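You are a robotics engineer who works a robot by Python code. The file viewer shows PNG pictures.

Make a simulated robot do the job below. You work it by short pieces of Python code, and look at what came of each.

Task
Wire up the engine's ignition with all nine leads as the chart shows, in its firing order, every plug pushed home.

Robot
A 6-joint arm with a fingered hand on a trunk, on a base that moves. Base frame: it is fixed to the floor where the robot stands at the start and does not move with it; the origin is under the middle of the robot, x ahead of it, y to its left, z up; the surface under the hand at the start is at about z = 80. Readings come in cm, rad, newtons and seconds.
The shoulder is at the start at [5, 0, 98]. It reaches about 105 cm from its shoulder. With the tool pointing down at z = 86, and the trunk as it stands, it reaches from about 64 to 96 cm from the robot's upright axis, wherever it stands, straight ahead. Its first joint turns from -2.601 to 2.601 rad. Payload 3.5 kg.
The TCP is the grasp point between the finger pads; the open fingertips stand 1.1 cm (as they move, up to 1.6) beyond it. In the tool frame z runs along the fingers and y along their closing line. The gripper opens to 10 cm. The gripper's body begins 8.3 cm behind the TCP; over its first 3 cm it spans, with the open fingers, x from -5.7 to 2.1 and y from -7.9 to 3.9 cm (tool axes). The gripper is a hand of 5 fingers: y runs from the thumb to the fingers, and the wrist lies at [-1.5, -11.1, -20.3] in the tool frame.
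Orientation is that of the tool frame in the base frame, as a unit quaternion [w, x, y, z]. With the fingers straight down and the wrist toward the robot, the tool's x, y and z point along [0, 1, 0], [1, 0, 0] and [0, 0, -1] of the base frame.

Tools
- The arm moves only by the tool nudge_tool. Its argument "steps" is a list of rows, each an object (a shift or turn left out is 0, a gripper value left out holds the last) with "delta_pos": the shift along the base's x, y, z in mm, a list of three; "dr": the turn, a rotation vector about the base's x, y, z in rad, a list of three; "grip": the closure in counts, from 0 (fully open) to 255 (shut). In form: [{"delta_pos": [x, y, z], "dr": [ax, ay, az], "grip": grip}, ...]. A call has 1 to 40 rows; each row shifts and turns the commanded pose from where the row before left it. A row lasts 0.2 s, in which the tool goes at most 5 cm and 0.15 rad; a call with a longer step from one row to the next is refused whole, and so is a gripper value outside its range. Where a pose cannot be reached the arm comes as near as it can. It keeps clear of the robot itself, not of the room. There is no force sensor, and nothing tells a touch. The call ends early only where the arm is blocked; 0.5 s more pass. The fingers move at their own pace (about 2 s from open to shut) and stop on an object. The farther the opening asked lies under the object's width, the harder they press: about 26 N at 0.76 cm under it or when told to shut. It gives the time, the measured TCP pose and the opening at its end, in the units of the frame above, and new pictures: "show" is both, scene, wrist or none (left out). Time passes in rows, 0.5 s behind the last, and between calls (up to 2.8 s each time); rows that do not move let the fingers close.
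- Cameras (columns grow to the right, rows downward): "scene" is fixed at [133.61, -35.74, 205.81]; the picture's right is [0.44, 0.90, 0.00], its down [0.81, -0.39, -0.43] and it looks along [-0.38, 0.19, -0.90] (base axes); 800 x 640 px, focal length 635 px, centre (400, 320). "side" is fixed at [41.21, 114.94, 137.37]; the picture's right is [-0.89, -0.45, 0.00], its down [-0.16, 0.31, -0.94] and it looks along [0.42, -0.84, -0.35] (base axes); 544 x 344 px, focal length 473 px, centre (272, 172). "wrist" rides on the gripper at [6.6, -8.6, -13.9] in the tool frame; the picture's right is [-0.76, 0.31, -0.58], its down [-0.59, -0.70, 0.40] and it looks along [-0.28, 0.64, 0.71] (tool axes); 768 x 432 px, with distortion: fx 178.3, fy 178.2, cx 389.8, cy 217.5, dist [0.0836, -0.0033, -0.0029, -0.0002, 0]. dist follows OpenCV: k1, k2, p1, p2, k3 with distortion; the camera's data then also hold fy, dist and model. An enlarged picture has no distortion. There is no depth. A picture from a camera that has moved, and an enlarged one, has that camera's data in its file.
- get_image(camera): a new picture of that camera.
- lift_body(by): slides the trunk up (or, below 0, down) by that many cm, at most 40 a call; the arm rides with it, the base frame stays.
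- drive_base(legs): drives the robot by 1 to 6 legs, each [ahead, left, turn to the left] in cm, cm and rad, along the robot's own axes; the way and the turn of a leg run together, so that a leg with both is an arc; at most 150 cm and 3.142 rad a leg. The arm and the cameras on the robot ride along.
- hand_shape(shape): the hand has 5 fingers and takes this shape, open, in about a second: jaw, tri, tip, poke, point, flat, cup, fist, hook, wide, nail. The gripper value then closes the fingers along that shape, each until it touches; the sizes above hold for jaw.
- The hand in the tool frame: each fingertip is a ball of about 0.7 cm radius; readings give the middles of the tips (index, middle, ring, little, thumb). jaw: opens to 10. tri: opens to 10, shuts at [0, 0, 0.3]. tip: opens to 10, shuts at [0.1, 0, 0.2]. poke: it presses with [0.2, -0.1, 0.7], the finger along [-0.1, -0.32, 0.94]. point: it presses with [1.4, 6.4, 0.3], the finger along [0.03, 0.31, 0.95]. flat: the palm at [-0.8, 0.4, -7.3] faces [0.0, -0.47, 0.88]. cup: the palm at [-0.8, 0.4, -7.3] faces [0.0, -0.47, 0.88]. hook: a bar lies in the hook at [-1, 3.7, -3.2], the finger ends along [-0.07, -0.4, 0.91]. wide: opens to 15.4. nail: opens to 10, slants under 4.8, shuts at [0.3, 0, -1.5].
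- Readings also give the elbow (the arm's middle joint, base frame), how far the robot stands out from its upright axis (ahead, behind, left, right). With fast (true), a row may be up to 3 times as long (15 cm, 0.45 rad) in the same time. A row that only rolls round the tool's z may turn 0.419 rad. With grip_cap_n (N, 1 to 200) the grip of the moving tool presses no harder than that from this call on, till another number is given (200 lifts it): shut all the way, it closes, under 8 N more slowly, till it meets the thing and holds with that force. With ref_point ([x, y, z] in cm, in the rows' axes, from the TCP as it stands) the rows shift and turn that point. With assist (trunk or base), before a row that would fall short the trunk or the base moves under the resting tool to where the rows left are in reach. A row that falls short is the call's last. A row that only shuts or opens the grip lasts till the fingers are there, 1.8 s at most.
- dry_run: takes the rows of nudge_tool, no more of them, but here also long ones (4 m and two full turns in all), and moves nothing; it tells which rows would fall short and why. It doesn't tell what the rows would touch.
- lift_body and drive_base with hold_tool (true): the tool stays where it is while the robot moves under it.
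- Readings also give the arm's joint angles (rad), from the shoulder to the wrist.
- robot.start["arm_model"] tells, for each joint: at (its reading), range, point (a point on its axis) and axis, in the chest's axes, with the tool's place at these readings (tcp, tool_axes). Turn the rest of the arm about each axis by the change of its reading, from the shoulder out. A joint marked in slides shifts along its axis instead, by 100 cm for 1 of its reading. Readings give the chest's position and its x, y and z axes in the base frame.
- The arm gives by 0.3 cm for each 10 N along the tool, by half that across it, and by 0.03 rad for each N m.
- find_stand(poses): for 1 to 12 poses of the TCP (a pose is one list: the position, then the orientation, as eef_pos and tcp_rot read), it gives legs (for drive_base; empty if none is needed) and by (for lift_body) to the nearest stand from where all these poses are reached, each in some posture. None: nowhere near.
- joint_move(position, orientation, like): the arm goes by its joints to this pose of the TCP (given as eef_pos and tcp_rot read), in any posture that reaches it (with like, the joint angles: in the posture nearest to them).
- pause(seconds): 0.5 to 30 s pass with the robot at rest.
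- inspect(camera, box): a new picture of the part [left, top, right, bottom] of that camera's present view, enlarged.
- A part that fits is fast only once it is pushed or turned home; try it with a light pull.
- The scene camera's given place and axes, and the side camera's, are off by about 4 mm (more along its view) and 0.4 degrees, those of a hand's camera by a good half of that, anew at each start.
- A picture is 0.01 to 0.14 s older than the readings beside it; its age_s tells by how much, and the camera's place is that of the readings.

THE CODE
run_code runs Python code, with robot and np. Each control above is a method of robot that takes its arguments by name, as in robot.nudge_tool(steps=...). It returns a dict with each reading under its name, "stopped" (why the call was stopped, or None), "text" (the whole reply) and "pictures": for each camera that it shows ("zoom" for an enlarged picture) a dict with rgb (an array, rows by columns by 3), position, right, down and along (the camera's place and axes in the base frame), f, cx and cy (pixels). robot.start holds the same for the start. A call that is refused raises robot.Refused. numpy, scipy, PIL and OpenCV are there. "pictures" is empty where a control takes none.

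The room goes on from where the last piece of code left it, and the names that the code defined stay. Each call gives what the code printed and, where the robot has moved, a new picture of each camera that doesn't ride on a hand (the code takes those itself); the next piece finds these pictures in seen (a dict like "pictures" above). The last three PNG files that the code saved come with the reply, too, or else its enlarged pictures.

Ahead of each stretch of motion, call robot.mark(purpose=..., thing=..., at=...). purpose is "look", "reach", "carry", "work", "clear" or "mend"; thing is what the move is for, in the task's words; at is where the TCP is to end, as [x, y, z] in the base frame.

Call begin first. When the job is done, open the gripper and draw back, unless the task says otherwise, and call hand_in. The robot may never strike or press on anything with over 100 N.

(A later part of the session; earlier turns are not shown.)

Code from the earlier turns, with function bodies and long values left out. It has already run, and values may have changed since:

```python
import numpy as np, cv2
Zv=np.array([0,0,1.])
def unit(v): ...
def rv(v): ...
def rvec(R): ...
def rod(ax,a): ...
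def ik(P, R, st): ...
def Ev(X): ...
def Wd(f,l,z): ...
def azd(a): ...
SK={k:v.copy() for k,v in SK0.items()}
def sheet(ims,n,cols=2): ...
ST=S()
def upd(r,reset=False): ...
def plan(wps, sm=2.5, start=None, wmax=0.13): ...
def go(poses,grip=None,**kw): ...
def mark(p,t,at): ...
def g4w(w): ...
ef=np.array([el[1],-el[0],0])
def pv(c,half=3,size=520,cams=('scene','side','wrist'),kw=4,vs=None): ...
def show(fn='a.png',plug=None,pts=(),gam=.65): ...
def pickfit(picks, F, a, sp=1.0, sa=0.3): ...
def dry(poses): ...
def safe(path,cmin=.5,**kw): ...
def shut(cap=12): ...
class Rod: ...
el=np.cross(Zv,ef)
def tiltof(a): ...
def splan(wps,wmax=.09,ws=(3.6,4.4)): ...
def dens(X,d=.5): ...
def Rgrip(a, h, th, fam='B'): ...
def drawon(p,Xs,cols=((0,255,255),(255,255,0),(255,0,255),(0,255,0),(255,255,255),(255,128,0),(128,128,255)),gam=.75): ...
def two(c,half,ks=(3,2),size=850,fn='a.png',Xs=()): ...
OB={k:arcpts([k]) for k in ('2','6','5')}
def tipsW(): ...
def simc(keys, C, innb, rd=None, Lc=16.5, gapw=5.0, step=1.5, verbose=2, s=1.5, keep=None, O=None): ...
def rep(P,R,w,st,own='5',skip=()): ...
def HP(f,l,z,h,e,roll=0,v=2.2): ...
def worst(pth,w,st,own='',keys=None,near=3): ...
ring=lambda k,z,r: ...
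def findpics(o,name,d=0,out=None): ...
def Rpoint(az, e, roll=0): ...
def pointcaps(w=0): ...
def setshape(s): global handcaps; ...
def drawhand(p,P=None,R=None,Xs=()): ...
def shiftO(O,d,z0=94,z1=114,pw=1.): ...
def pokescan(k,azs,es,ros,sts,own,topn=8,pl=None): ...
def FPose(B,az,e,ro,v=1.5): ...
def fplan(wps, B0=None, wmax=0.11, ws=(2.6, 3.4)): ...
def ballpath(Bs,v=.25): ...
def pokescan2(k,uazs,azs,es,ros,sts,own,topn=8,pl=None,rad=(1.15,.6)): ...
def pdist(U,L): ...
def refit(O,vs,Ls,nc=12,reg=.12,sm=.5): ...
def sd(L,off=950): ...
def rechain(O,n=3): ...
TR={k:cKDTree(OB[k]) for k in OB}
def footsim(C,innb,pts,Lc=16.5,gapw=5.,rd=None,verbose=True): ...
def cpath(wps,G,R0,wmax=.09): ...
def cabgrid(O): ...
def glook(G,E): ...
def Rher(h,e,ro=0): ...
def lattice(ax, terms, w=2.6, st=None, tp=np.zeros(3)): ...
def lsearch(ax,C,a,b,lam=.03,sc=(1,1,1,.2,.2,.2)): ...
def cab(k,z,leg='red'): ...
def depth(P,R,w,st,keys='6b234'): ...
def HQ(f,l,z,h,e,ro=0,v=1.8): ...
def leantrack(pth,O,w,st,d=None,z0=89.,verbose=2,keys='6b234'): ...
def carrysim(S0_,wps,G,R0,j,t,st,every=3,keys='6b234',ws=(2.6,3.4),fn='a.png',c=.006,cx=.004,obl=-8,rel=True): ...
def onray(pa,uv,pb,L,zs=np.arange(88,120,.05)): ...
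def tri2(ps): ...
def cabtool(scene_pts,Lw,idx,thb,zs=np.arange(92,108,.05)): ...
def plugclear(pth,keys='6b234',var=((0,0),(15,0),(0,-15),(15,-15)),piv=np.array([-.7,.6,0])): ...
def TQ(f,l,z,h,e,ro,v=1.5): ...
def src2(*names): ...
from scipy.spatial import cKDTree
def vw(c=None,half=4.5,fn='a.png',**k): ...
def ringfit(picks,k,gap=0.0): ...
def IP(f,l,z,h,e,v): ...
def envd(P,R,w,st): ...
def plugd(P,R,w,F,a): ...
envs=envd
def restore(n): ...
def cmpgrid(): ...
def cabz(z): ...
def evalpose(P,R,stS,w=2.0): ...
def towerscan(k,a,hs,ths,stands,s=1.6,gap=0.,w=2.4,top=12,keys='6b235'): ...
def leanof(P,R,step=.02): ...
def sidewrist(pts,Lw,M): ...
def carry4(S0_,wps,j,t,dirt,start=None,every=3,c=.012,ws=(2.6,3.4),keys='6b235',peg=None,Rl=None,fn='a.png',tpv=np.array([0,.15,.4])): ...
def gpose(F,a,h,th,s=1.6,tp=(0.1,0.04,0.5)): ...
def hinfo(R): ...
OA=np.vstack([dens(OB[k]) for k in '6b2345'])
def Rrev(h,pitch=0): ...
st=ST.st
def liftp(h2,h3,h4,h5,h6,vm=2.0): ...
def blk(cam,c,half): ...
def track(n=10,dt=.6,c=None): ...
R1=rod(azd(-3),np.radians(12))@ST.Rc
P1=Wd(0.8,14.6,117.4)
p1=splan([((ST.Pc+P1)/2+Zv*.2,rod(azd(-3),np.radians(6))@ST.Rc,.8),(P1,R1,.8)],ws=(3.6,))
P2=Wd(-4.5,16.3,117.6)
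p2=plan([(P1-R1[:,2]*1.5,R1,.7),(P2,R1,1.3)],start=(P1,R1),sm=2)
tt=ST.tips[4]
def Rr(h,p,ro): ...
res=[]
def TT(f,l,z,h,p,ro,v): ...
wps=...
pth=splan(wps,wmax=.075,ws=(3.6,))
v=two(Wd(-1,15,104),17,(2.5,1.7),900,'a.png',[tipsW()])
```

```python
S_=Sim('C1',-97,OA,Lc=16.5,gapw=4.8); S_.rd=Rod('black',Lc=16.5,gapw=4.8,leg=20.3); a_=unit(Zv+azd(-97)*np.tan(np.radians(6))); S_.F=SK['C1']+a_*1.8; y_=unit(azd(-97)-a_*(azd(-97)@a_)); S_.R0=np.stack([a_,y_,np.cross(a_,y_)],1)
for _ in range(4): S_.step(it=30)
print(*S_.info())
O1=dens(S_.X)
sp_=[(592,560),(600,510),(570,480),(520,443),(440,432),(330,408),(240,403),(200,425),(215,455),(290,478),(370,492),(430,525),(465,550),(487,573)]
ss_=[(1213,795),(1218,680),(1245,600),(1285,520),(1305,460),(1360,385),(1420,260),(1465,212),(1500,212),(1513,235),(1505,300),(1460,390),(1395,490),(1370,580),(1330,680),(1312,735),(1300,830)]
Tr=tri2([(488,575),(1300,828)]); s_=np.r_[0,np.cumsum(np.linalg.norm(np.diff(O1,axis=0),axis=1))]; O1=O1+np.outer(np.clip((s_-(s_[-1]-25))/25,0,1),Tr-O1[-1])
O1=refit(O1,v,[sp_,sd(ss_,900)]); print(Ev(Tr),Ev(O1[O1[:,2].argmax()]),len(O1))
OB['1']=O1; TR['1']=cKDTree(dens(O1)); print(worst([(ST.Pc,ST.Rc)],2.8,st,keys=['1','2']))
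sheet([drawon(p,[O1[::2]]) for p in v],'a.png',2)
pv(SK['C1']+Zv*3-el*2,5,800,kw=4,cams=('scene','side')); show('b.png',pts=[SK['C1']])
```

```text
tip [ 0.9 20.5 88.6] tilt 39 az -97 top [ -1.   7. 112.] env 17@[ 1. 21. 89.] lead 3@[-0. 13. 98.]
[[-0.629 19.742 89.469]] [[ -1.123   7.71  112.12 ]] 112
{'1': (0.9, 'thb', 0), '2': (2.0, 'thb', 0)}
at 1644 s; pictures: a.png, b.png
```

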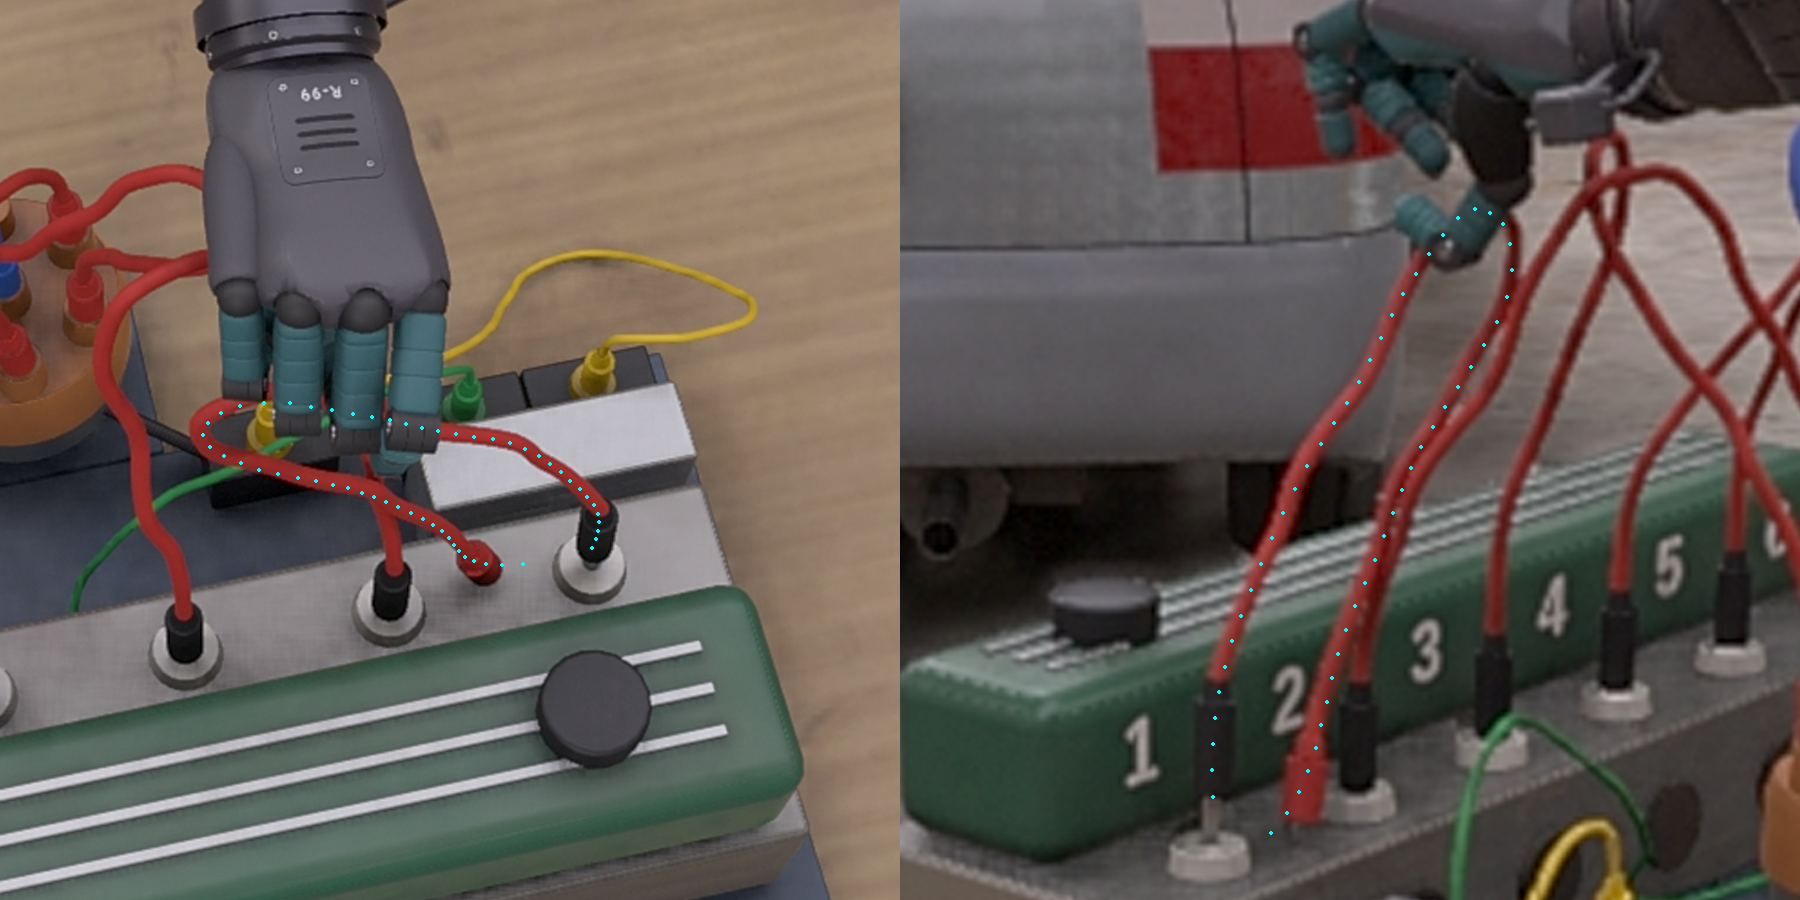

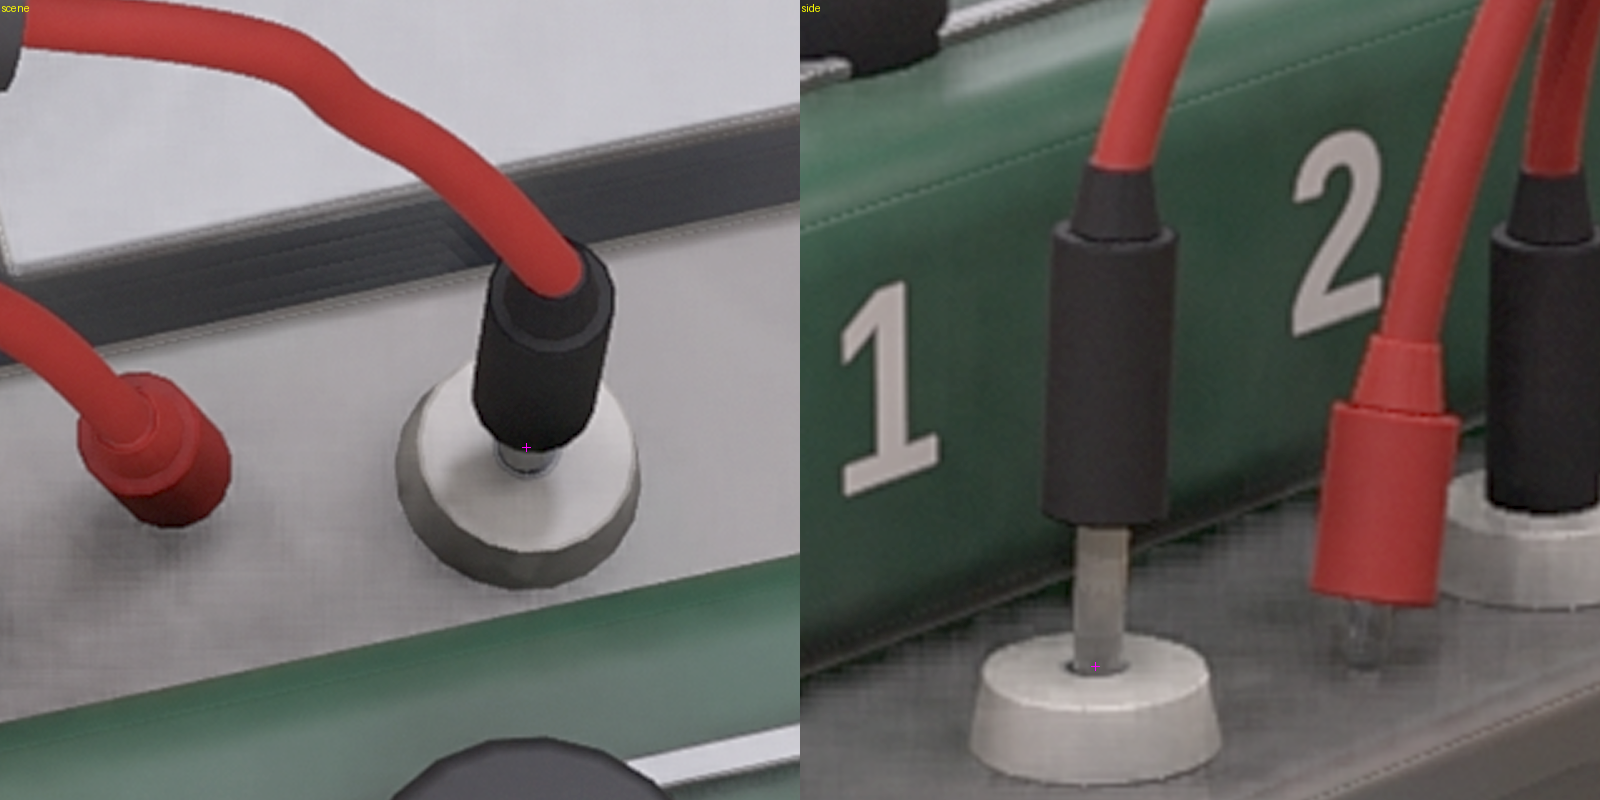

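```python
Fb,ab=pickfit([(0,1105,515),(0,536,396),(-3.6,551,296),(-3.6,1116,234),(1.8,527,447),(1.8,1098,667)],SK['C1']+Zv*1.8,-Zv)
print('black',Ev(Fb)[0].round(2),tiltof(ab))
Fr,ar=pickfit([(0.7,1364,650),(0,1375,595),(-2.35,137,435),(-2.35,1396,412),(0,173,468)],Tr+Zv,-Zv,sp=3)
print('red',Ev(Fr)[0].round(2),tiltof(ar))
j=np.argmin(np.linalg.norm(O1-(Fr-ar*3.3),axis=1)); O1=np.vstack([O1[:j],[Fr-ar*s for s in np.arange(3.3,-1,-.5)]]); OB['1']=O1; TR['1']=cKDTree(dens(O1))
j0=np.argmin(np.linalg.norm(O1-(Fb-ab*5.2),axis=1)); OB['1c']=O1[j0:]; TR['1c']=cKDTree(dens(O1[j0:]))
print(Ev(OB['g'][::6]).round(1))
for th in (55,62,70):
  for h in (-50,-35,-20,-5,10):
    R_=Rgrip(ab,h,th); P_=Fb-ab*2.45-R_@np.array([0,.22,.25]); R2=Rgrip(-Zv,h,th); P2=SK['C1']+Zv*2.45-R2@np.array([0,.22,.25])
    print(th,h,envs(P_,R_,2.8,st),'|',envs(P2,R2,2.8,st),{k:x[:2] for k,x in worst([(P_,R_)],2.8,st,keys=['1c','2','g']).items()},'red',plugd(P_,R_,2.8,Fr,ar),plugd(P2,R2,2.8,Fr,ar),worst([(P2,R2)],2.8,st,keys=['g'])['g'][:2],ik(P2,R2,st)[0][3:].round(2))
```

```text
resid [0.06, 0.02, 0.02, 0.06, 0.05, 0.12]
black [-0.02 21.86 91.81] [0.7 3.5]
resid [0.01, 0.04, 0.01, 0.0, 0.02]
red [-0.72 17.49 89.83] [-5.  17.3]
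[[-10.   19.4  86. ]
 [ -9.7  19.2  89. ]
 [ -9.   18.1  91.6]
 [ -8.2  15.9  93.5]
 [ -7.4  13.1  94. ]
 [ -6.9  10.4  93. ]
 [ -6.7   7.8  91.4]
 [ -7.    5.5  89.6]
 [ -6.5   3.3  87.6]
 [ -5.9   1.6  85.2]
 [ -4.7   0.2  83.2]]
55 -50 0.6 thb | 0.4 thb {'1c': (1.0, 'idx'), '2': (7.0, 'idx'), 'g': (6.0, 'idx')} red (4.03, 'idx') (3.6, 'idx') (5.3, 'idx') [ 0.32 -0.85 -1.53  2.6 ]
55 -35 1.6 thb | 1.4 thb {'1c': (0.9, 'idx'), '2': (5.9, 'idx'), 'g': (5.5, 'mid')} red (3.58, 'idx') (3.1, 'idx') (4.9, 'idx') [ 0.28 -0.87 -1.31  2.43]
55 -20 2.7 thb | 2.5 thb {'1c': (0.9, 'idx'), '2': (4.7, 'idx'), 'g': (4.9, 'rng')} red (3.19, 'idx') (2.41, 'idx') (4.4, 'rng') [ 0.24 -0.85 -1.09  2.24]
55 -5 3.8 thb | 3.4 thb {'1c': (0.8, 'idx'), '2': (3.6, 'idx'), 'g': (4.1, 'lit')} red (2.84, 'idx') (1.76, 'idx') (3.3, 'lit') [ 0.21 -0.77 -0.86  1.99]
55 10 3.7 idx | 3.3 idx {'1c': (0.8, 'idx'), '2': (2.8, 'idx'), 'g': (2.9, 'lit')} red (2.41, 'mid') (1.33, 'mid') (2.3, 'lit') [ 0.19 -0.57 -0.65  1.63]
62 -50 0.5 thb | 0.2 thb {'1c': (0.9, 'idx'), '2': (6.7, 'idx'), 'g': (6.1, 'idx')} red (3.91, 'idx') (3.45, 'idx') (5.4, 'idx') [ 0.33 -0.78 -1.58  2.5 ]
62 -35 1.4 thb | 1.2 thb {'1c': (0.8, 'idx'), '2': (5.5, 'idx'), 'g': (5.6, 'mid')} red (3.5, 'idx') (2.95, 'idx') (5.1, 'idx') [ 0.29 -0.8  -1.39  2.32]
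62 -20 2.5 thb | 2.3 thb {'1c': (0.8, 'idx'), '2': (4.4, 'idx'), 'g': (5.3, 'rng')} red (3.15, 'idx') (2.29, 'idx') (4.7, 'rng') [ 0.26 -0.78 -1.18  2.12]
62 -5 3.6 thb | 3.4 thb {'1c': (0.7, 'idx'), '2': (3.4, 'idx'), 'g': (4.6, 'rng')} red (2.87, 'idx') (1.75, 'idx') (3.8, 'lit') [ 0.23 -0.71 -0.97  1.87]
62 10 3.6 idx | 3.3 idx {'1c': (0.2, 'plm'), '2': (2.8, 'idx'), 'g': (3.5, 'lit')} red (2.62, 'mid') (1.42, 'mid') (2.8, 'lit') [ 0.21 -0.56 -0.78  1.55]
70 -50 0.4 thb | 0.1 thb {'1c': (0.7, 'idx'), '2': (6.1, 'idx'), 'g': (6.1, 'idx')} red (3.76, 'idx') (3.25, 'idx') (5.5, 'idx') [ 0.35 -0.69 -1.65  2.4 ]
70 -35 1.3 thb | 1.0 thb {'1c': (0.7, 'idx'), '2': (5.0, 'idx'), 'g': (5.9, 'mid')} red (3.38, 'idx') (2.76, 'idx') (5.4, 'idx') [ 0.31 -0.73 -1.48  2.2 ]
70 -20 2.3 thb | 2.0 thb {'1c': (0.4, 'plm'), '2': (3.9, 'idx'), 'g': (5.7, 'mid')} red (3.1, 'idx') (2.15, 'idx') (5.1, 'rng') [ 0.28 -0.72 -1.29  1.99]
70 -5 3.4 thb | 3.2 thb {'1c': (-0.2, 'plm'), '2': (3.2, 'idx'), 'g': (5.1, 'rng')} red (2.9, 'idx') (1.74, 'idx') (4.5, 'lit') [ 0.25 -0.68 -1.1   1.76]
70 10 3.3 idx | 3.2 idx {'1c': (-0.9, 'plm'), '2': (2.9, 'idx'), 'g': (4.3, 'lit')} red (2.85, 'mid') (1.55, 'mid') (3.6, 'lit') [ 0.23 -0.56 -0.92  1.47]
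at 1644 s; pictures: none, as the robot has not moved
```

```python
Rb=Rgrip(ab,-15,60); Pb=Fb-ab*2.45-Rb@np.array([0,.22,.25])
def slerp(Ra,Rb_,u): return rv(rvec(Rb_@Ra.T)*u)@Ra
R0=ST.Rc
wps=[(ST.Pc+el*2.0+Zv*1.8-ef*1.0,slerp(R0,Rb,.06),1.2),(Wd(-4,19,114.5),slerp(R0,Rb,.45),2.5),(Wd(-8.5,24.5,107),slerp(R0,Rb,.92),2.5)]
p1=plan(wps,sm=2.5,wmax=.14)
print(len(p1),worst(p1,2.8,st,keys=['1','2','3','g']),safe(p1,.5,w=2.8))
setshape('tip'); print('open',worst(p1[-1:],10,st,keys=['1','2','3','g']),envs(*p1[-1],10,st))
nb=Rb@np.array([np.sin(np.radians(60)),0,np.cos(np.radians(60))])
p2=plan([(Pb-nb*5+Zv*4.5,Rb,1.6),(Pb-nb*2.2+Zv*1.0,Rb,1.2)],start=p1[-1],sm=2.5)
print(len(p2),worst(p2,2.8,st,keys=['1','2','3','g']),worst(p2[:5],7,st,keys=['1','2','g'])); setshape('nail')
```

```text
rows 17 clear (12.12, 'pC2', 'thb', 0) qmargin (np.float64(0.569), 0, array([ 0.78,  1.6 ,  0.  ,  0.22,  0.95, -0.56, -1.12])) jump 0.39 qend [ 0.42  1.61  0.    0.13 -0.7  -1.14  1.82]
   self 4.15
17 {'1': (1.1, 'thb', 0), '2': (2.1, 'thb', 0), '3': (2.9, 'lit', 0), 'g': (15.4, 'idx', 16)} True
open {'1': (7.8, 'idx', 0), '2': (8.5, 'idx', 0), '3': (11.6, 'idx', 0), 'g': (12.7, 'idx', 0)} 15.1 idx
12 {'1': (1.7, 'idx', 11), '2': (6.6, 'idx', 11), '3': (13.0, 'plm', 5), 'g': (4.8, 'mid', 11)} {'1': (5.2, 'idx', 4), '2': (7.7, 'idx', 4), 'g': (7.7, 'idx', 4)}
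at 1644 s; pictures: scene, side
```

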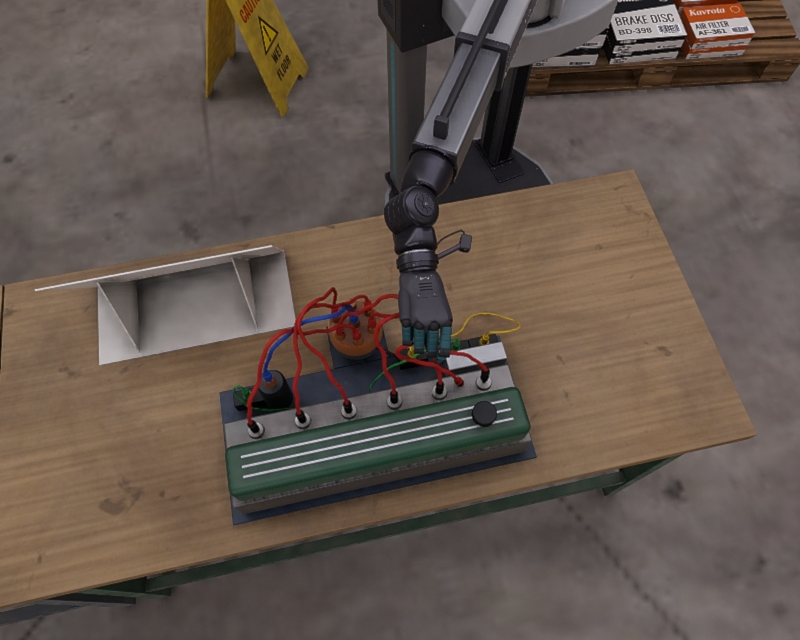

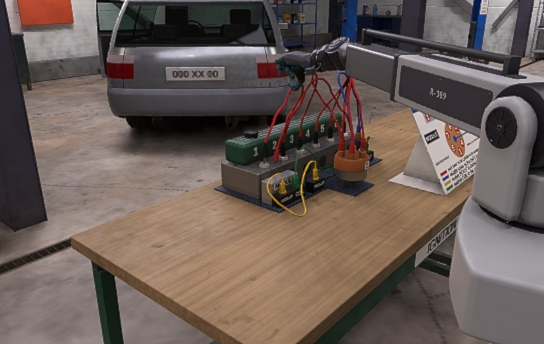

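```python
mark('reach','black plug of lead 1',Pb)
go(p1); upd(robot.hand_shape(shape='tip')); setshape('tip')
assert dry(p2); go(p2,grip=g4w(2.8),grip_cap_n=12)
c=SK['C1']+Zv*4
v=two(c-el*1,5,(5,5),700,'a.png',[tipsW(),[Fb-ab*s for s in (0,2.45,3.6)]])
wv=pv(c,4,700,cams=('wrist',)); show('b.png',(Fb,ab,'black'),tipsW())
```

```text
t 1647.6 P [ 96.38   0.46 106.83] E [ -8.461  24.605 106.83 ] err [ 0.062  0.093 -0.17 ] rerr [ 0.005 -0.001  0.   ] w 2.75 stopped None
   q [ 0.419  1.611  0.     0.131 -0.693 -1.141  1.819] stand [-82.671  49.292 120.93 ] -0.029 idx [ 0.18  1.93 -1.4 ] thb [ 0.19 -2.17 -1.51]
t 1651.3 P [101.93  -3.2   95.39] E [-2.209 22.346 95.39 ] err [-0.008 -0.162 -0.105] rerr [-0.003 -0.003  0.005] w 2.96 stopped None
   q [ 0.429  1.452  0.     0.213 -0.702 -1.089  2.016] stand [-82.649  49.287 120.93 ] -0.029 idx [0.   2.   0.45] thb [-0.03 -2.13  0.36]
at 1651 s; pictures: scene, side, a.png, b.png
```

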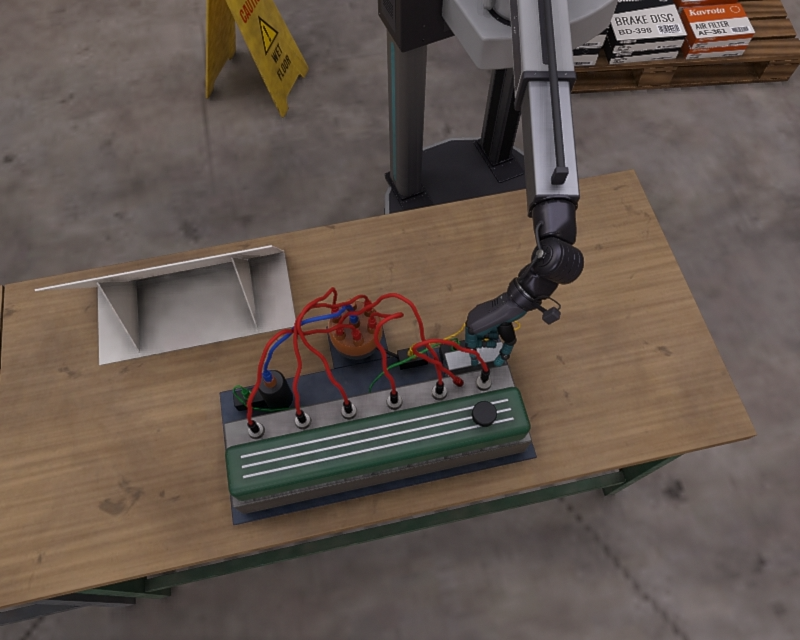

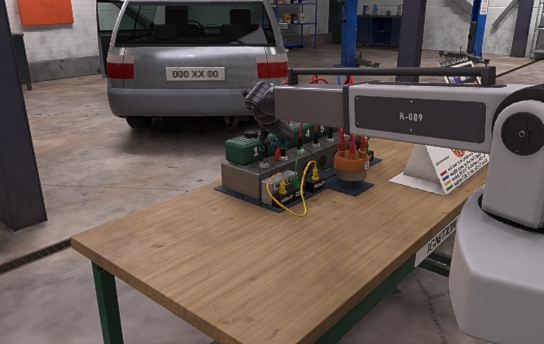

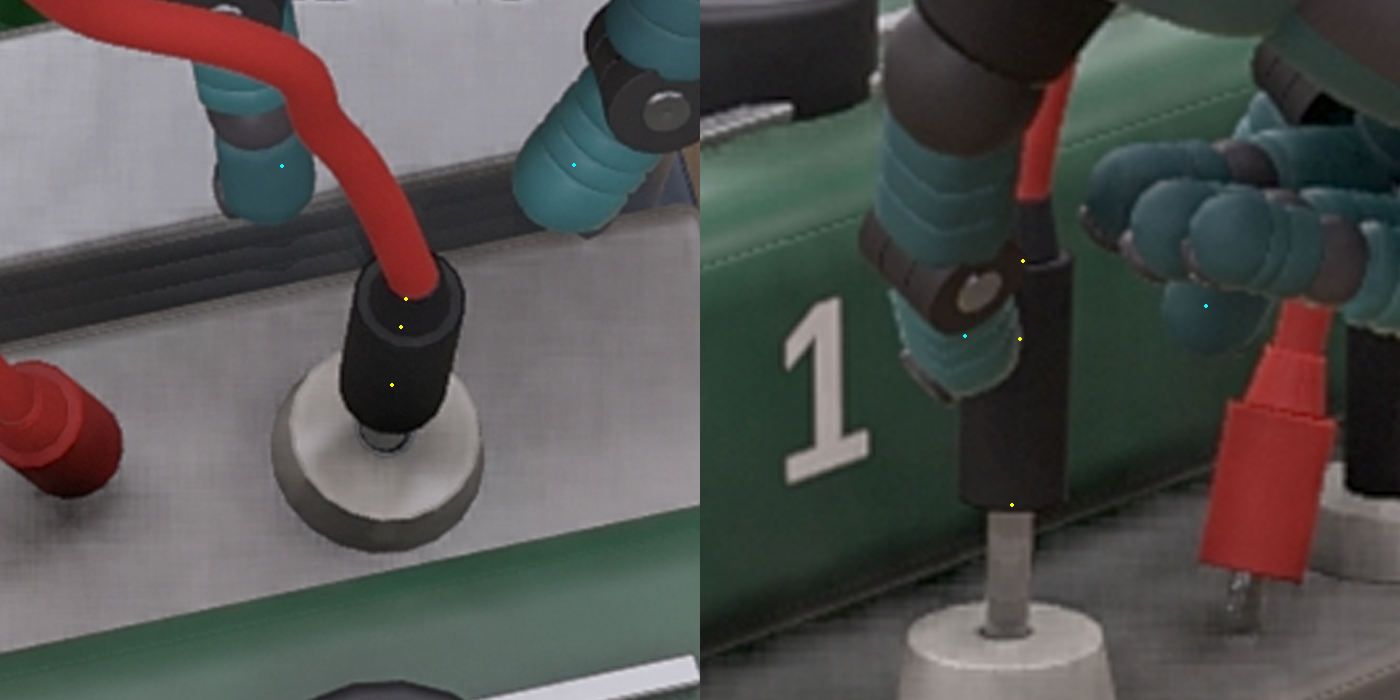

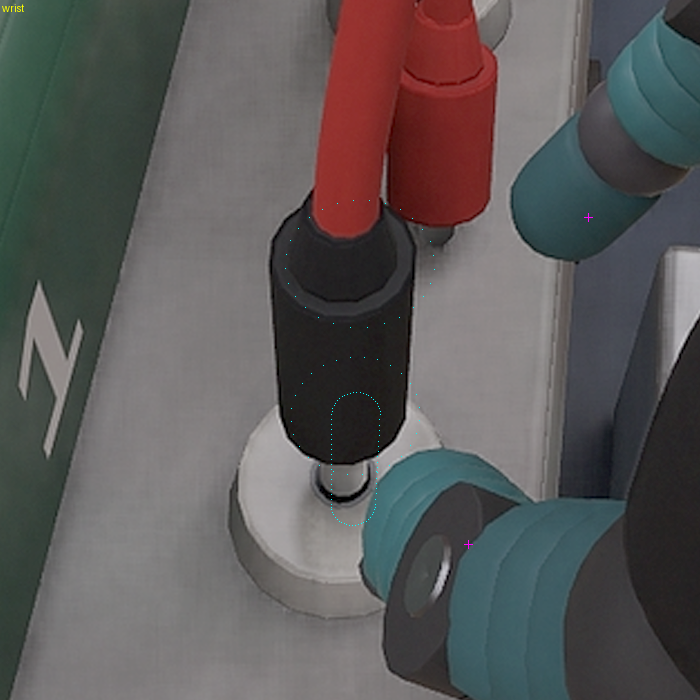

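```python
Pb2=Pb+el*.17
go(plan([(Pb2,Rb,.7)],sm=2))
v=two(c,3.6,(6,6),700,'a.png',[tipsW(),[Fb-ab*s for s in (0,2.45,3.6)]])
wv=pv(c,3.6,700,cams=('wrist',)); show('b.png',(Fb,ab,'black'),tipsW())
```

```text
t 1652.8 P [103.97  -3.91  94.54] E [-0.06  22.133 94.54 ] err [0.059 0.014 0.055] rerr [-0.003 -0.003  0.005] w 2.96 stopped None
   q [ 0.428  1.443  0.     0.236 -0.705 -1.084  2.025] stand [-82.649  49.287 120.93 ] -0.029 idx [0.   2.   0.45] thb [-0.03 -2.13  0.36]
at 1653 s; pictures: scene, side, a.png, b.png
```

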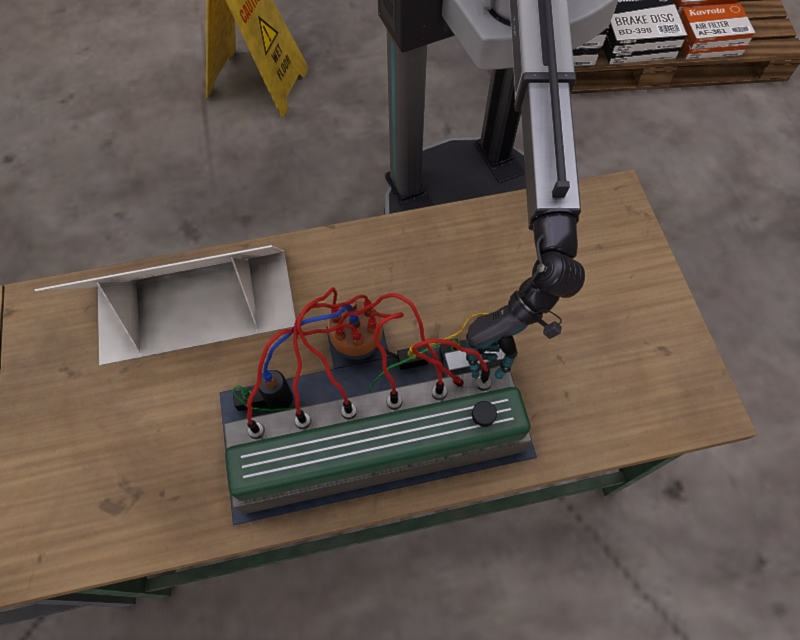

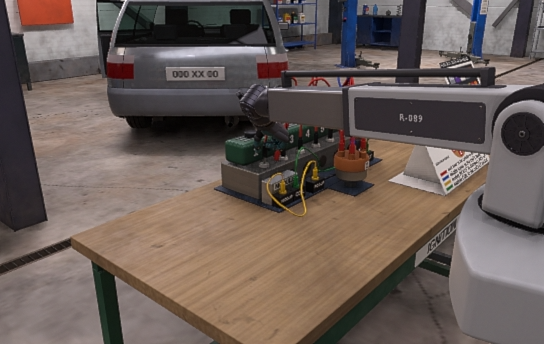

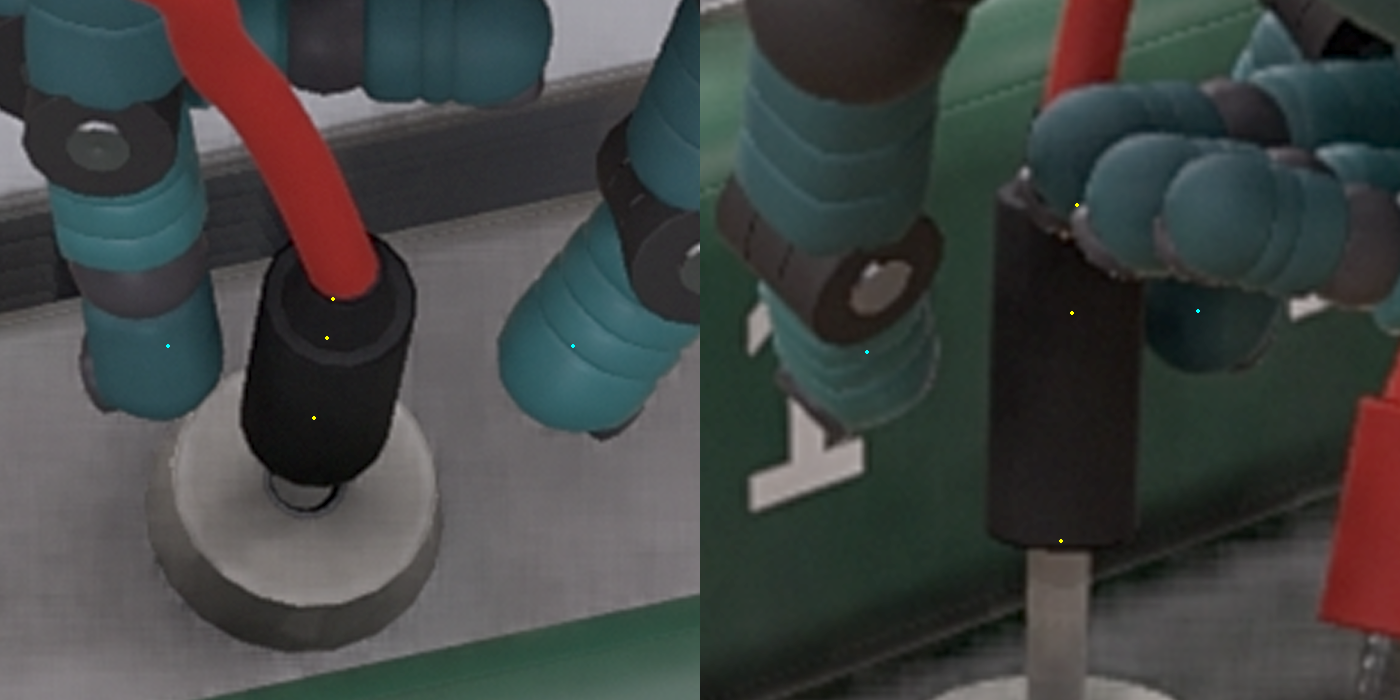

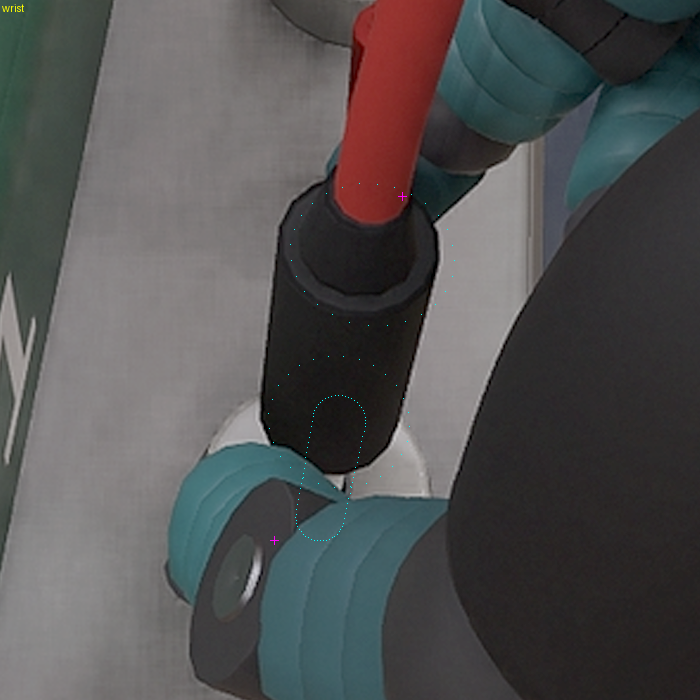

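```python
shut(12)
v=two(c,3.6,(6,6),700,'a.png',[tipsW(),[Fb-ab*s for s in (0,2.45,3.6)]])
```

```text
t 1655.3 P [104.    -3.86  94.56] E [-0.042 22.188 94.56 ] err [0.089 0.064 0.075] rerr [-0.003 -0.003  0.005] w 1.0 stopped None
   q [ 0.428  1.443  0.     0.236 -0.705 -1.082  2.025] stand [-82.644  49.309 120.94 ] -0.029 idx [0.04 1.55 0.37] thb [ 0.04 -0.93  0.23]
at 1655 s; pictures: scene, side, a.png
```

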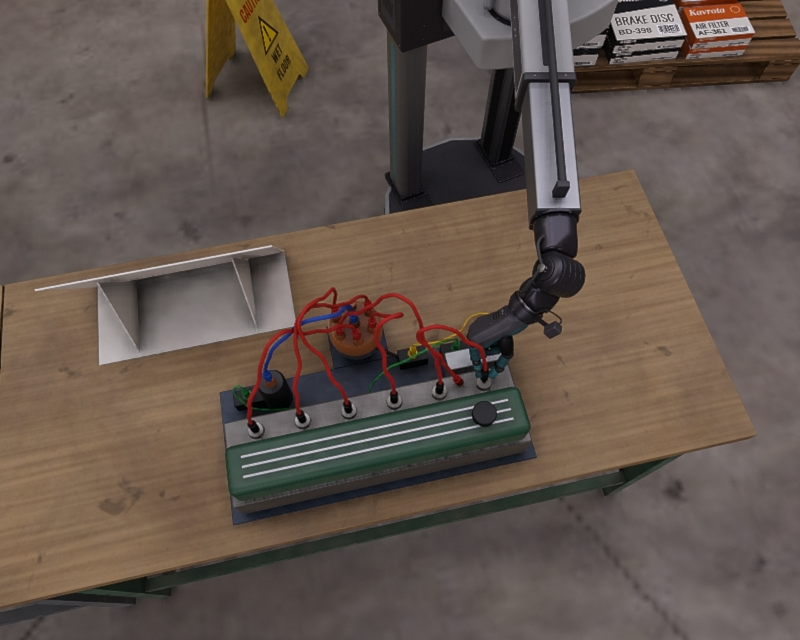

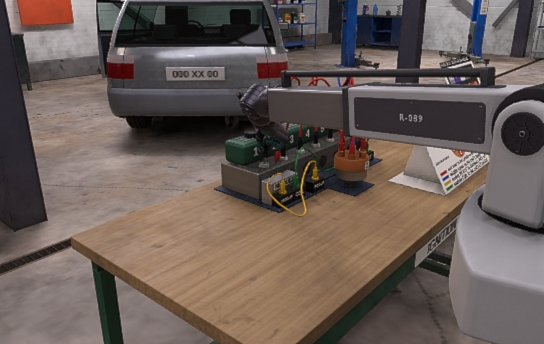

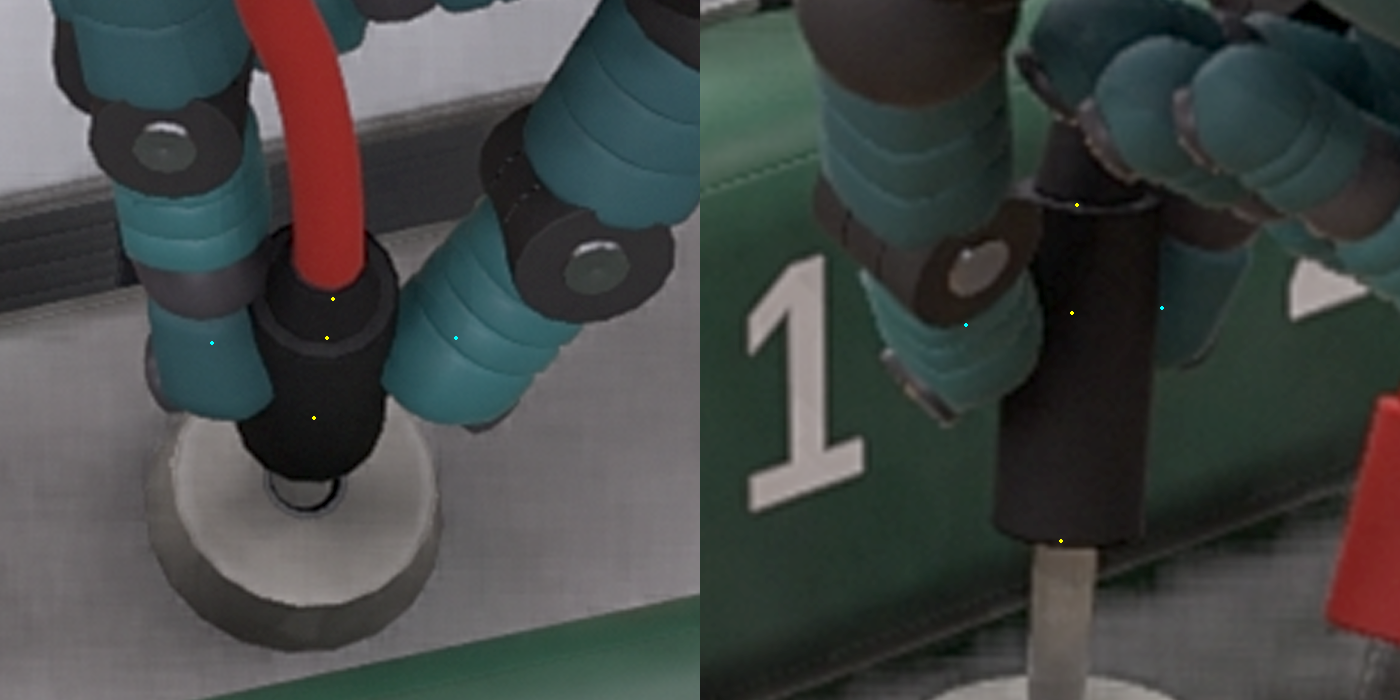

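```python
R2=Rgrip(-Zv,-15,60); P0=ST.Pc.copy(); d=el*.3+ef*.1
pth=[(P0+d*.4,slerp(Rb,R2,.4)),(P0+d*.8-Zv*.1,slerp(Rb,R2,.8))]+[(P0+d-Zv*z,R2) for z in (.35,.7,1.1,1.5,1.9,2.25,2.5,2.65)]
assert dry(pth)
mark('work','black plug of lead 1 into cylinder 1',pth[-1][0])
go(pth,grip_cap_n=26)
va=two(SK['C1']+Zv*2,3.6,(6,6),700,'a.png',[tipsW(),[SK['C1']+Zv*s for s in (0,2.45,3.6)]])
```

```text
t 1657.8 P [104.07  -3.71  92.57] E [-0.009 22.351 92.57 ] err [-0.008 -0.054  0.735] rerr [-0.001 -0.004  0.   ] w 0.47 stopped None
   q [ 0.408  1.405  0.     0.239 -0.791 -1.075  2.084] stand [-82.806  49.383 121.04 ] -0.029 idx [0.15 1.23 0.27] thb [ 0.42 -0.92  0.24]
at 1658 s; pictures: scene, side, a.png
```

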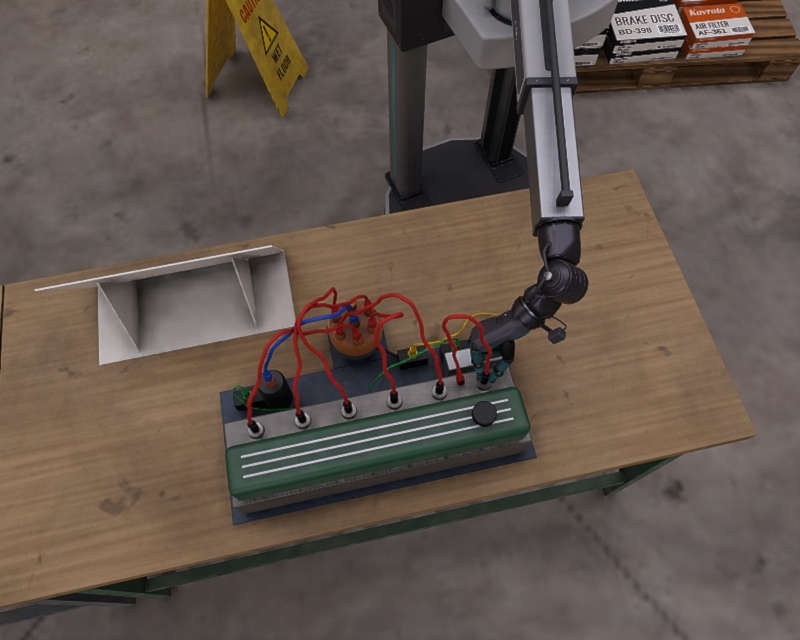

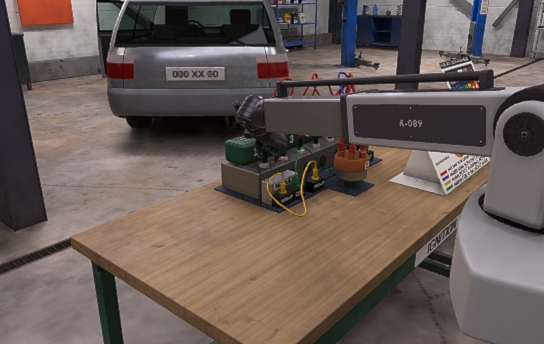

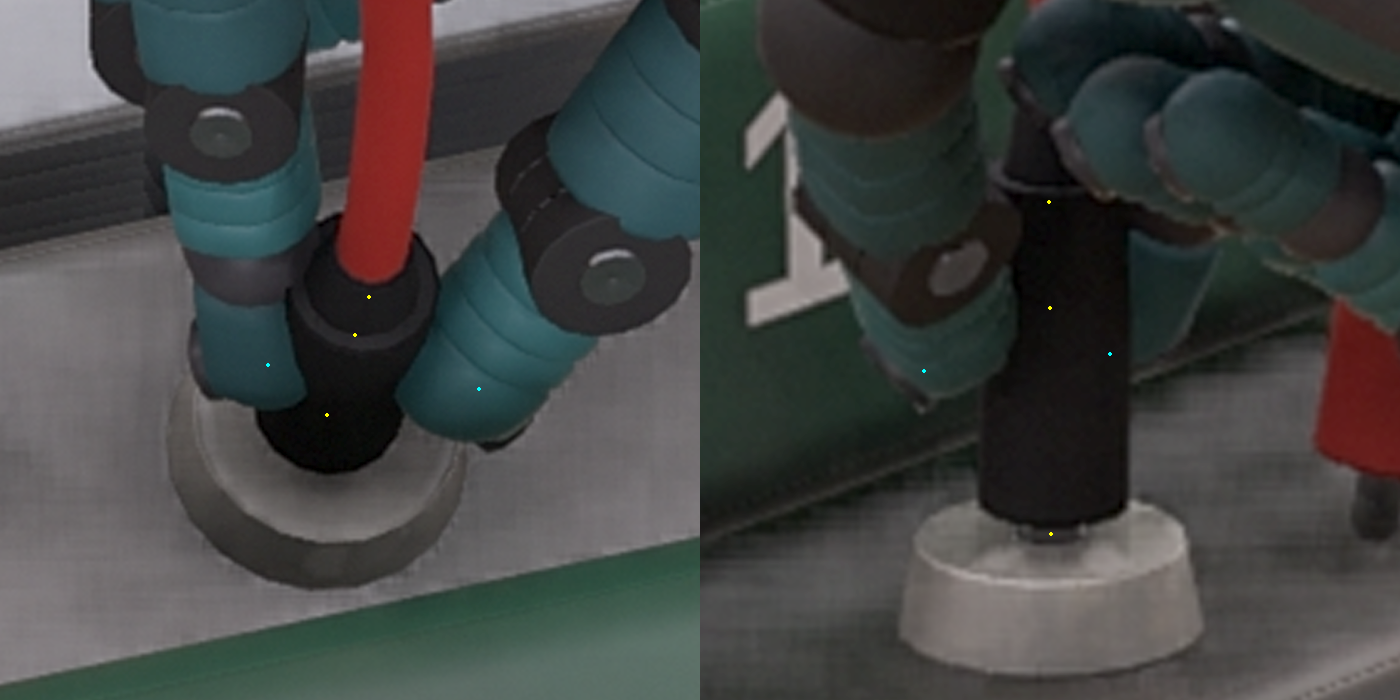

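```python
P1=ST.Pc.copy()
go([(P1-Zv*z,R2) for z in (.2,.42,.6,.6)],grip_cap_n=200)
va=two(SK['C1']+Zv*2,3.6,(6,6),700,'a.png',[tipsW(),[SK['C1']+Zv*s for s in (0,2.45,3.6)]])
```

```text
t 1658.7 P [103.96  -3.73  92.23] E [-0.111 22.306 92.23 ] err [-0.118 -0.074  0.995] rerr [-0.009 -0.005  0.002] w 0.46 stopped None
   q [ 0.408  1.398  0.     0.241 -0.796 -1.07   2.089] stand [-82.937  49.372 121.01 ] -0.029 idx [0.11 1.05 0.36] thb [ 0.53 -0.96  0.23]
at 1659 s; pictures: scene, side, a.png
```

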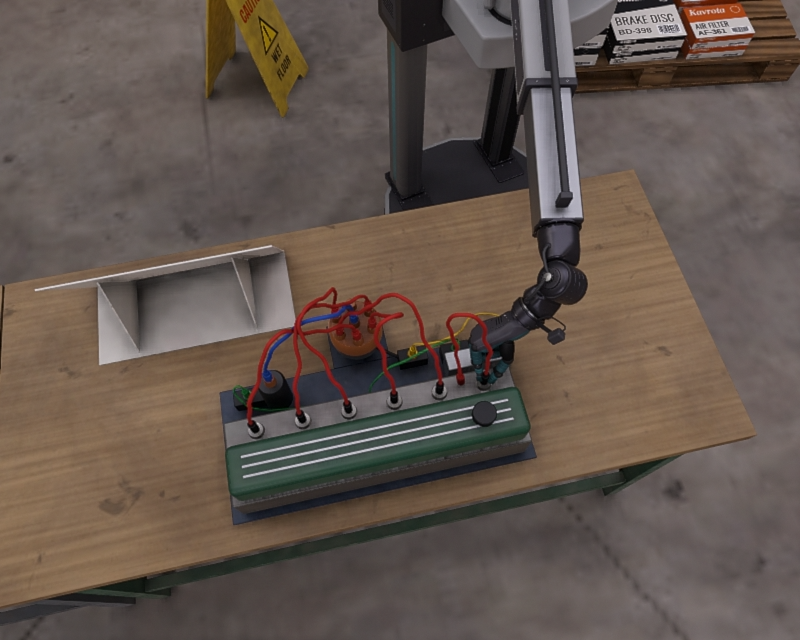

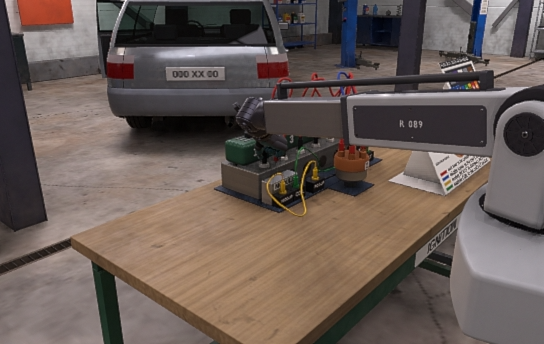

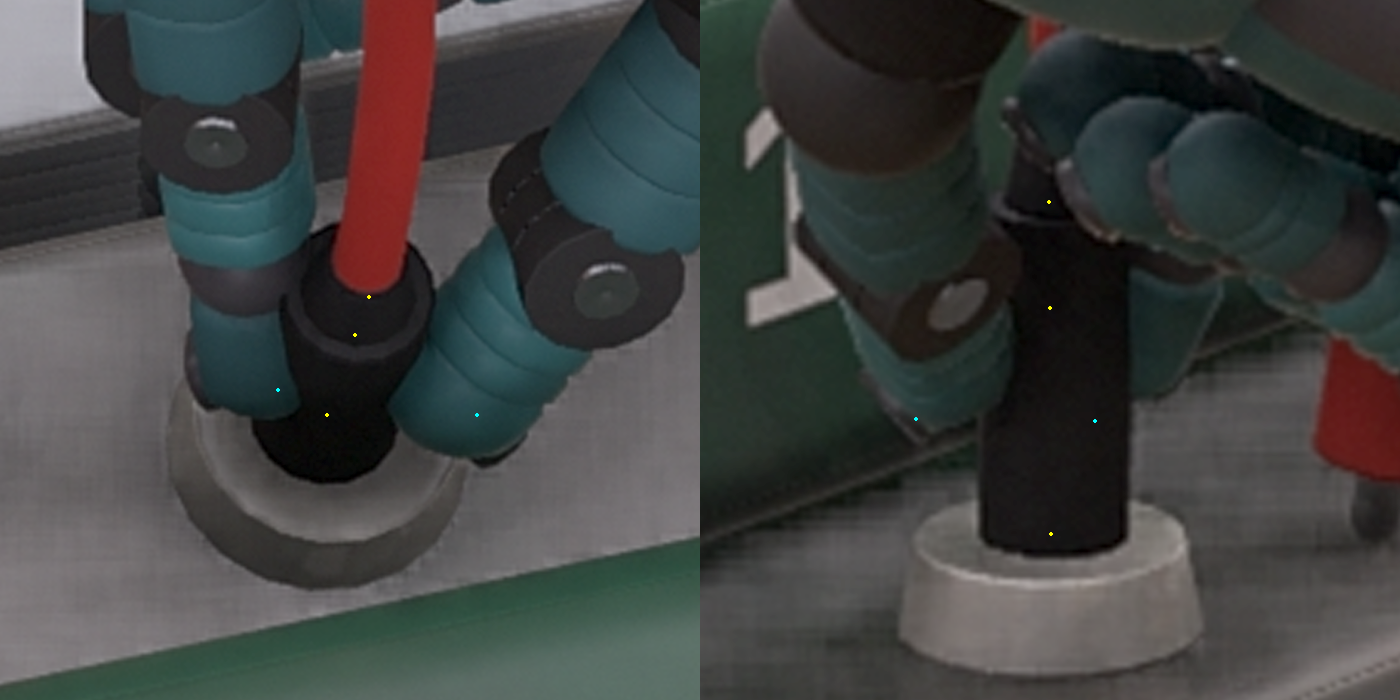

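```python
P1=ST.Pc.copy()
go([(P1-Zv*.15,R2)])
cc=SK['C1']+Zv*1; va=two(cc,2.2,(6,6),560,'a.png')
go([(P1+Zv*z,R2) for z in (.3,.8,1.2,1.45)],grip_cap_n=26)
vb_=two(cc,2.2,(6,6),560,'a.png')
sheet([drawon(p,[[SK['C1']]]) for p in va+vb_],'a.png',2)
```

```text
t 1659.7 P [103.97  -3.72  92.2 ] E [-0.104 22.318 92.2  ] err [-0.108 -0.064  1.115] rerr [-0.008 -0.005  0.   ] w 0.49 stopped None
   q [ 0.408  1.396  0.     0.241 -0.798 -1.07   2.091] stand [-82.964  49.355 121.01 ] -0.029 idx [0.11 1.05 0.36] thb [ 0.53 -0.96  0.23]
t 1661.6 P [104.19  -3.62  92.42] E [ 0.087 22.466 92.42 ] err [ 0.112  0.036 -0.265] rerr [ 0.004 -0.003 -0.003] w 0.58 stopped None
   q [ 0.408  1.408  0.     0.239 -0.782 -1.082  2.077] stand [-82.652  49.214 120.97 ] -0.029 idx [0.01 1.21 0.23] thb [ 0.15 -1.    0.34]
at 1662 s; pictures: scene, side, a.png
```

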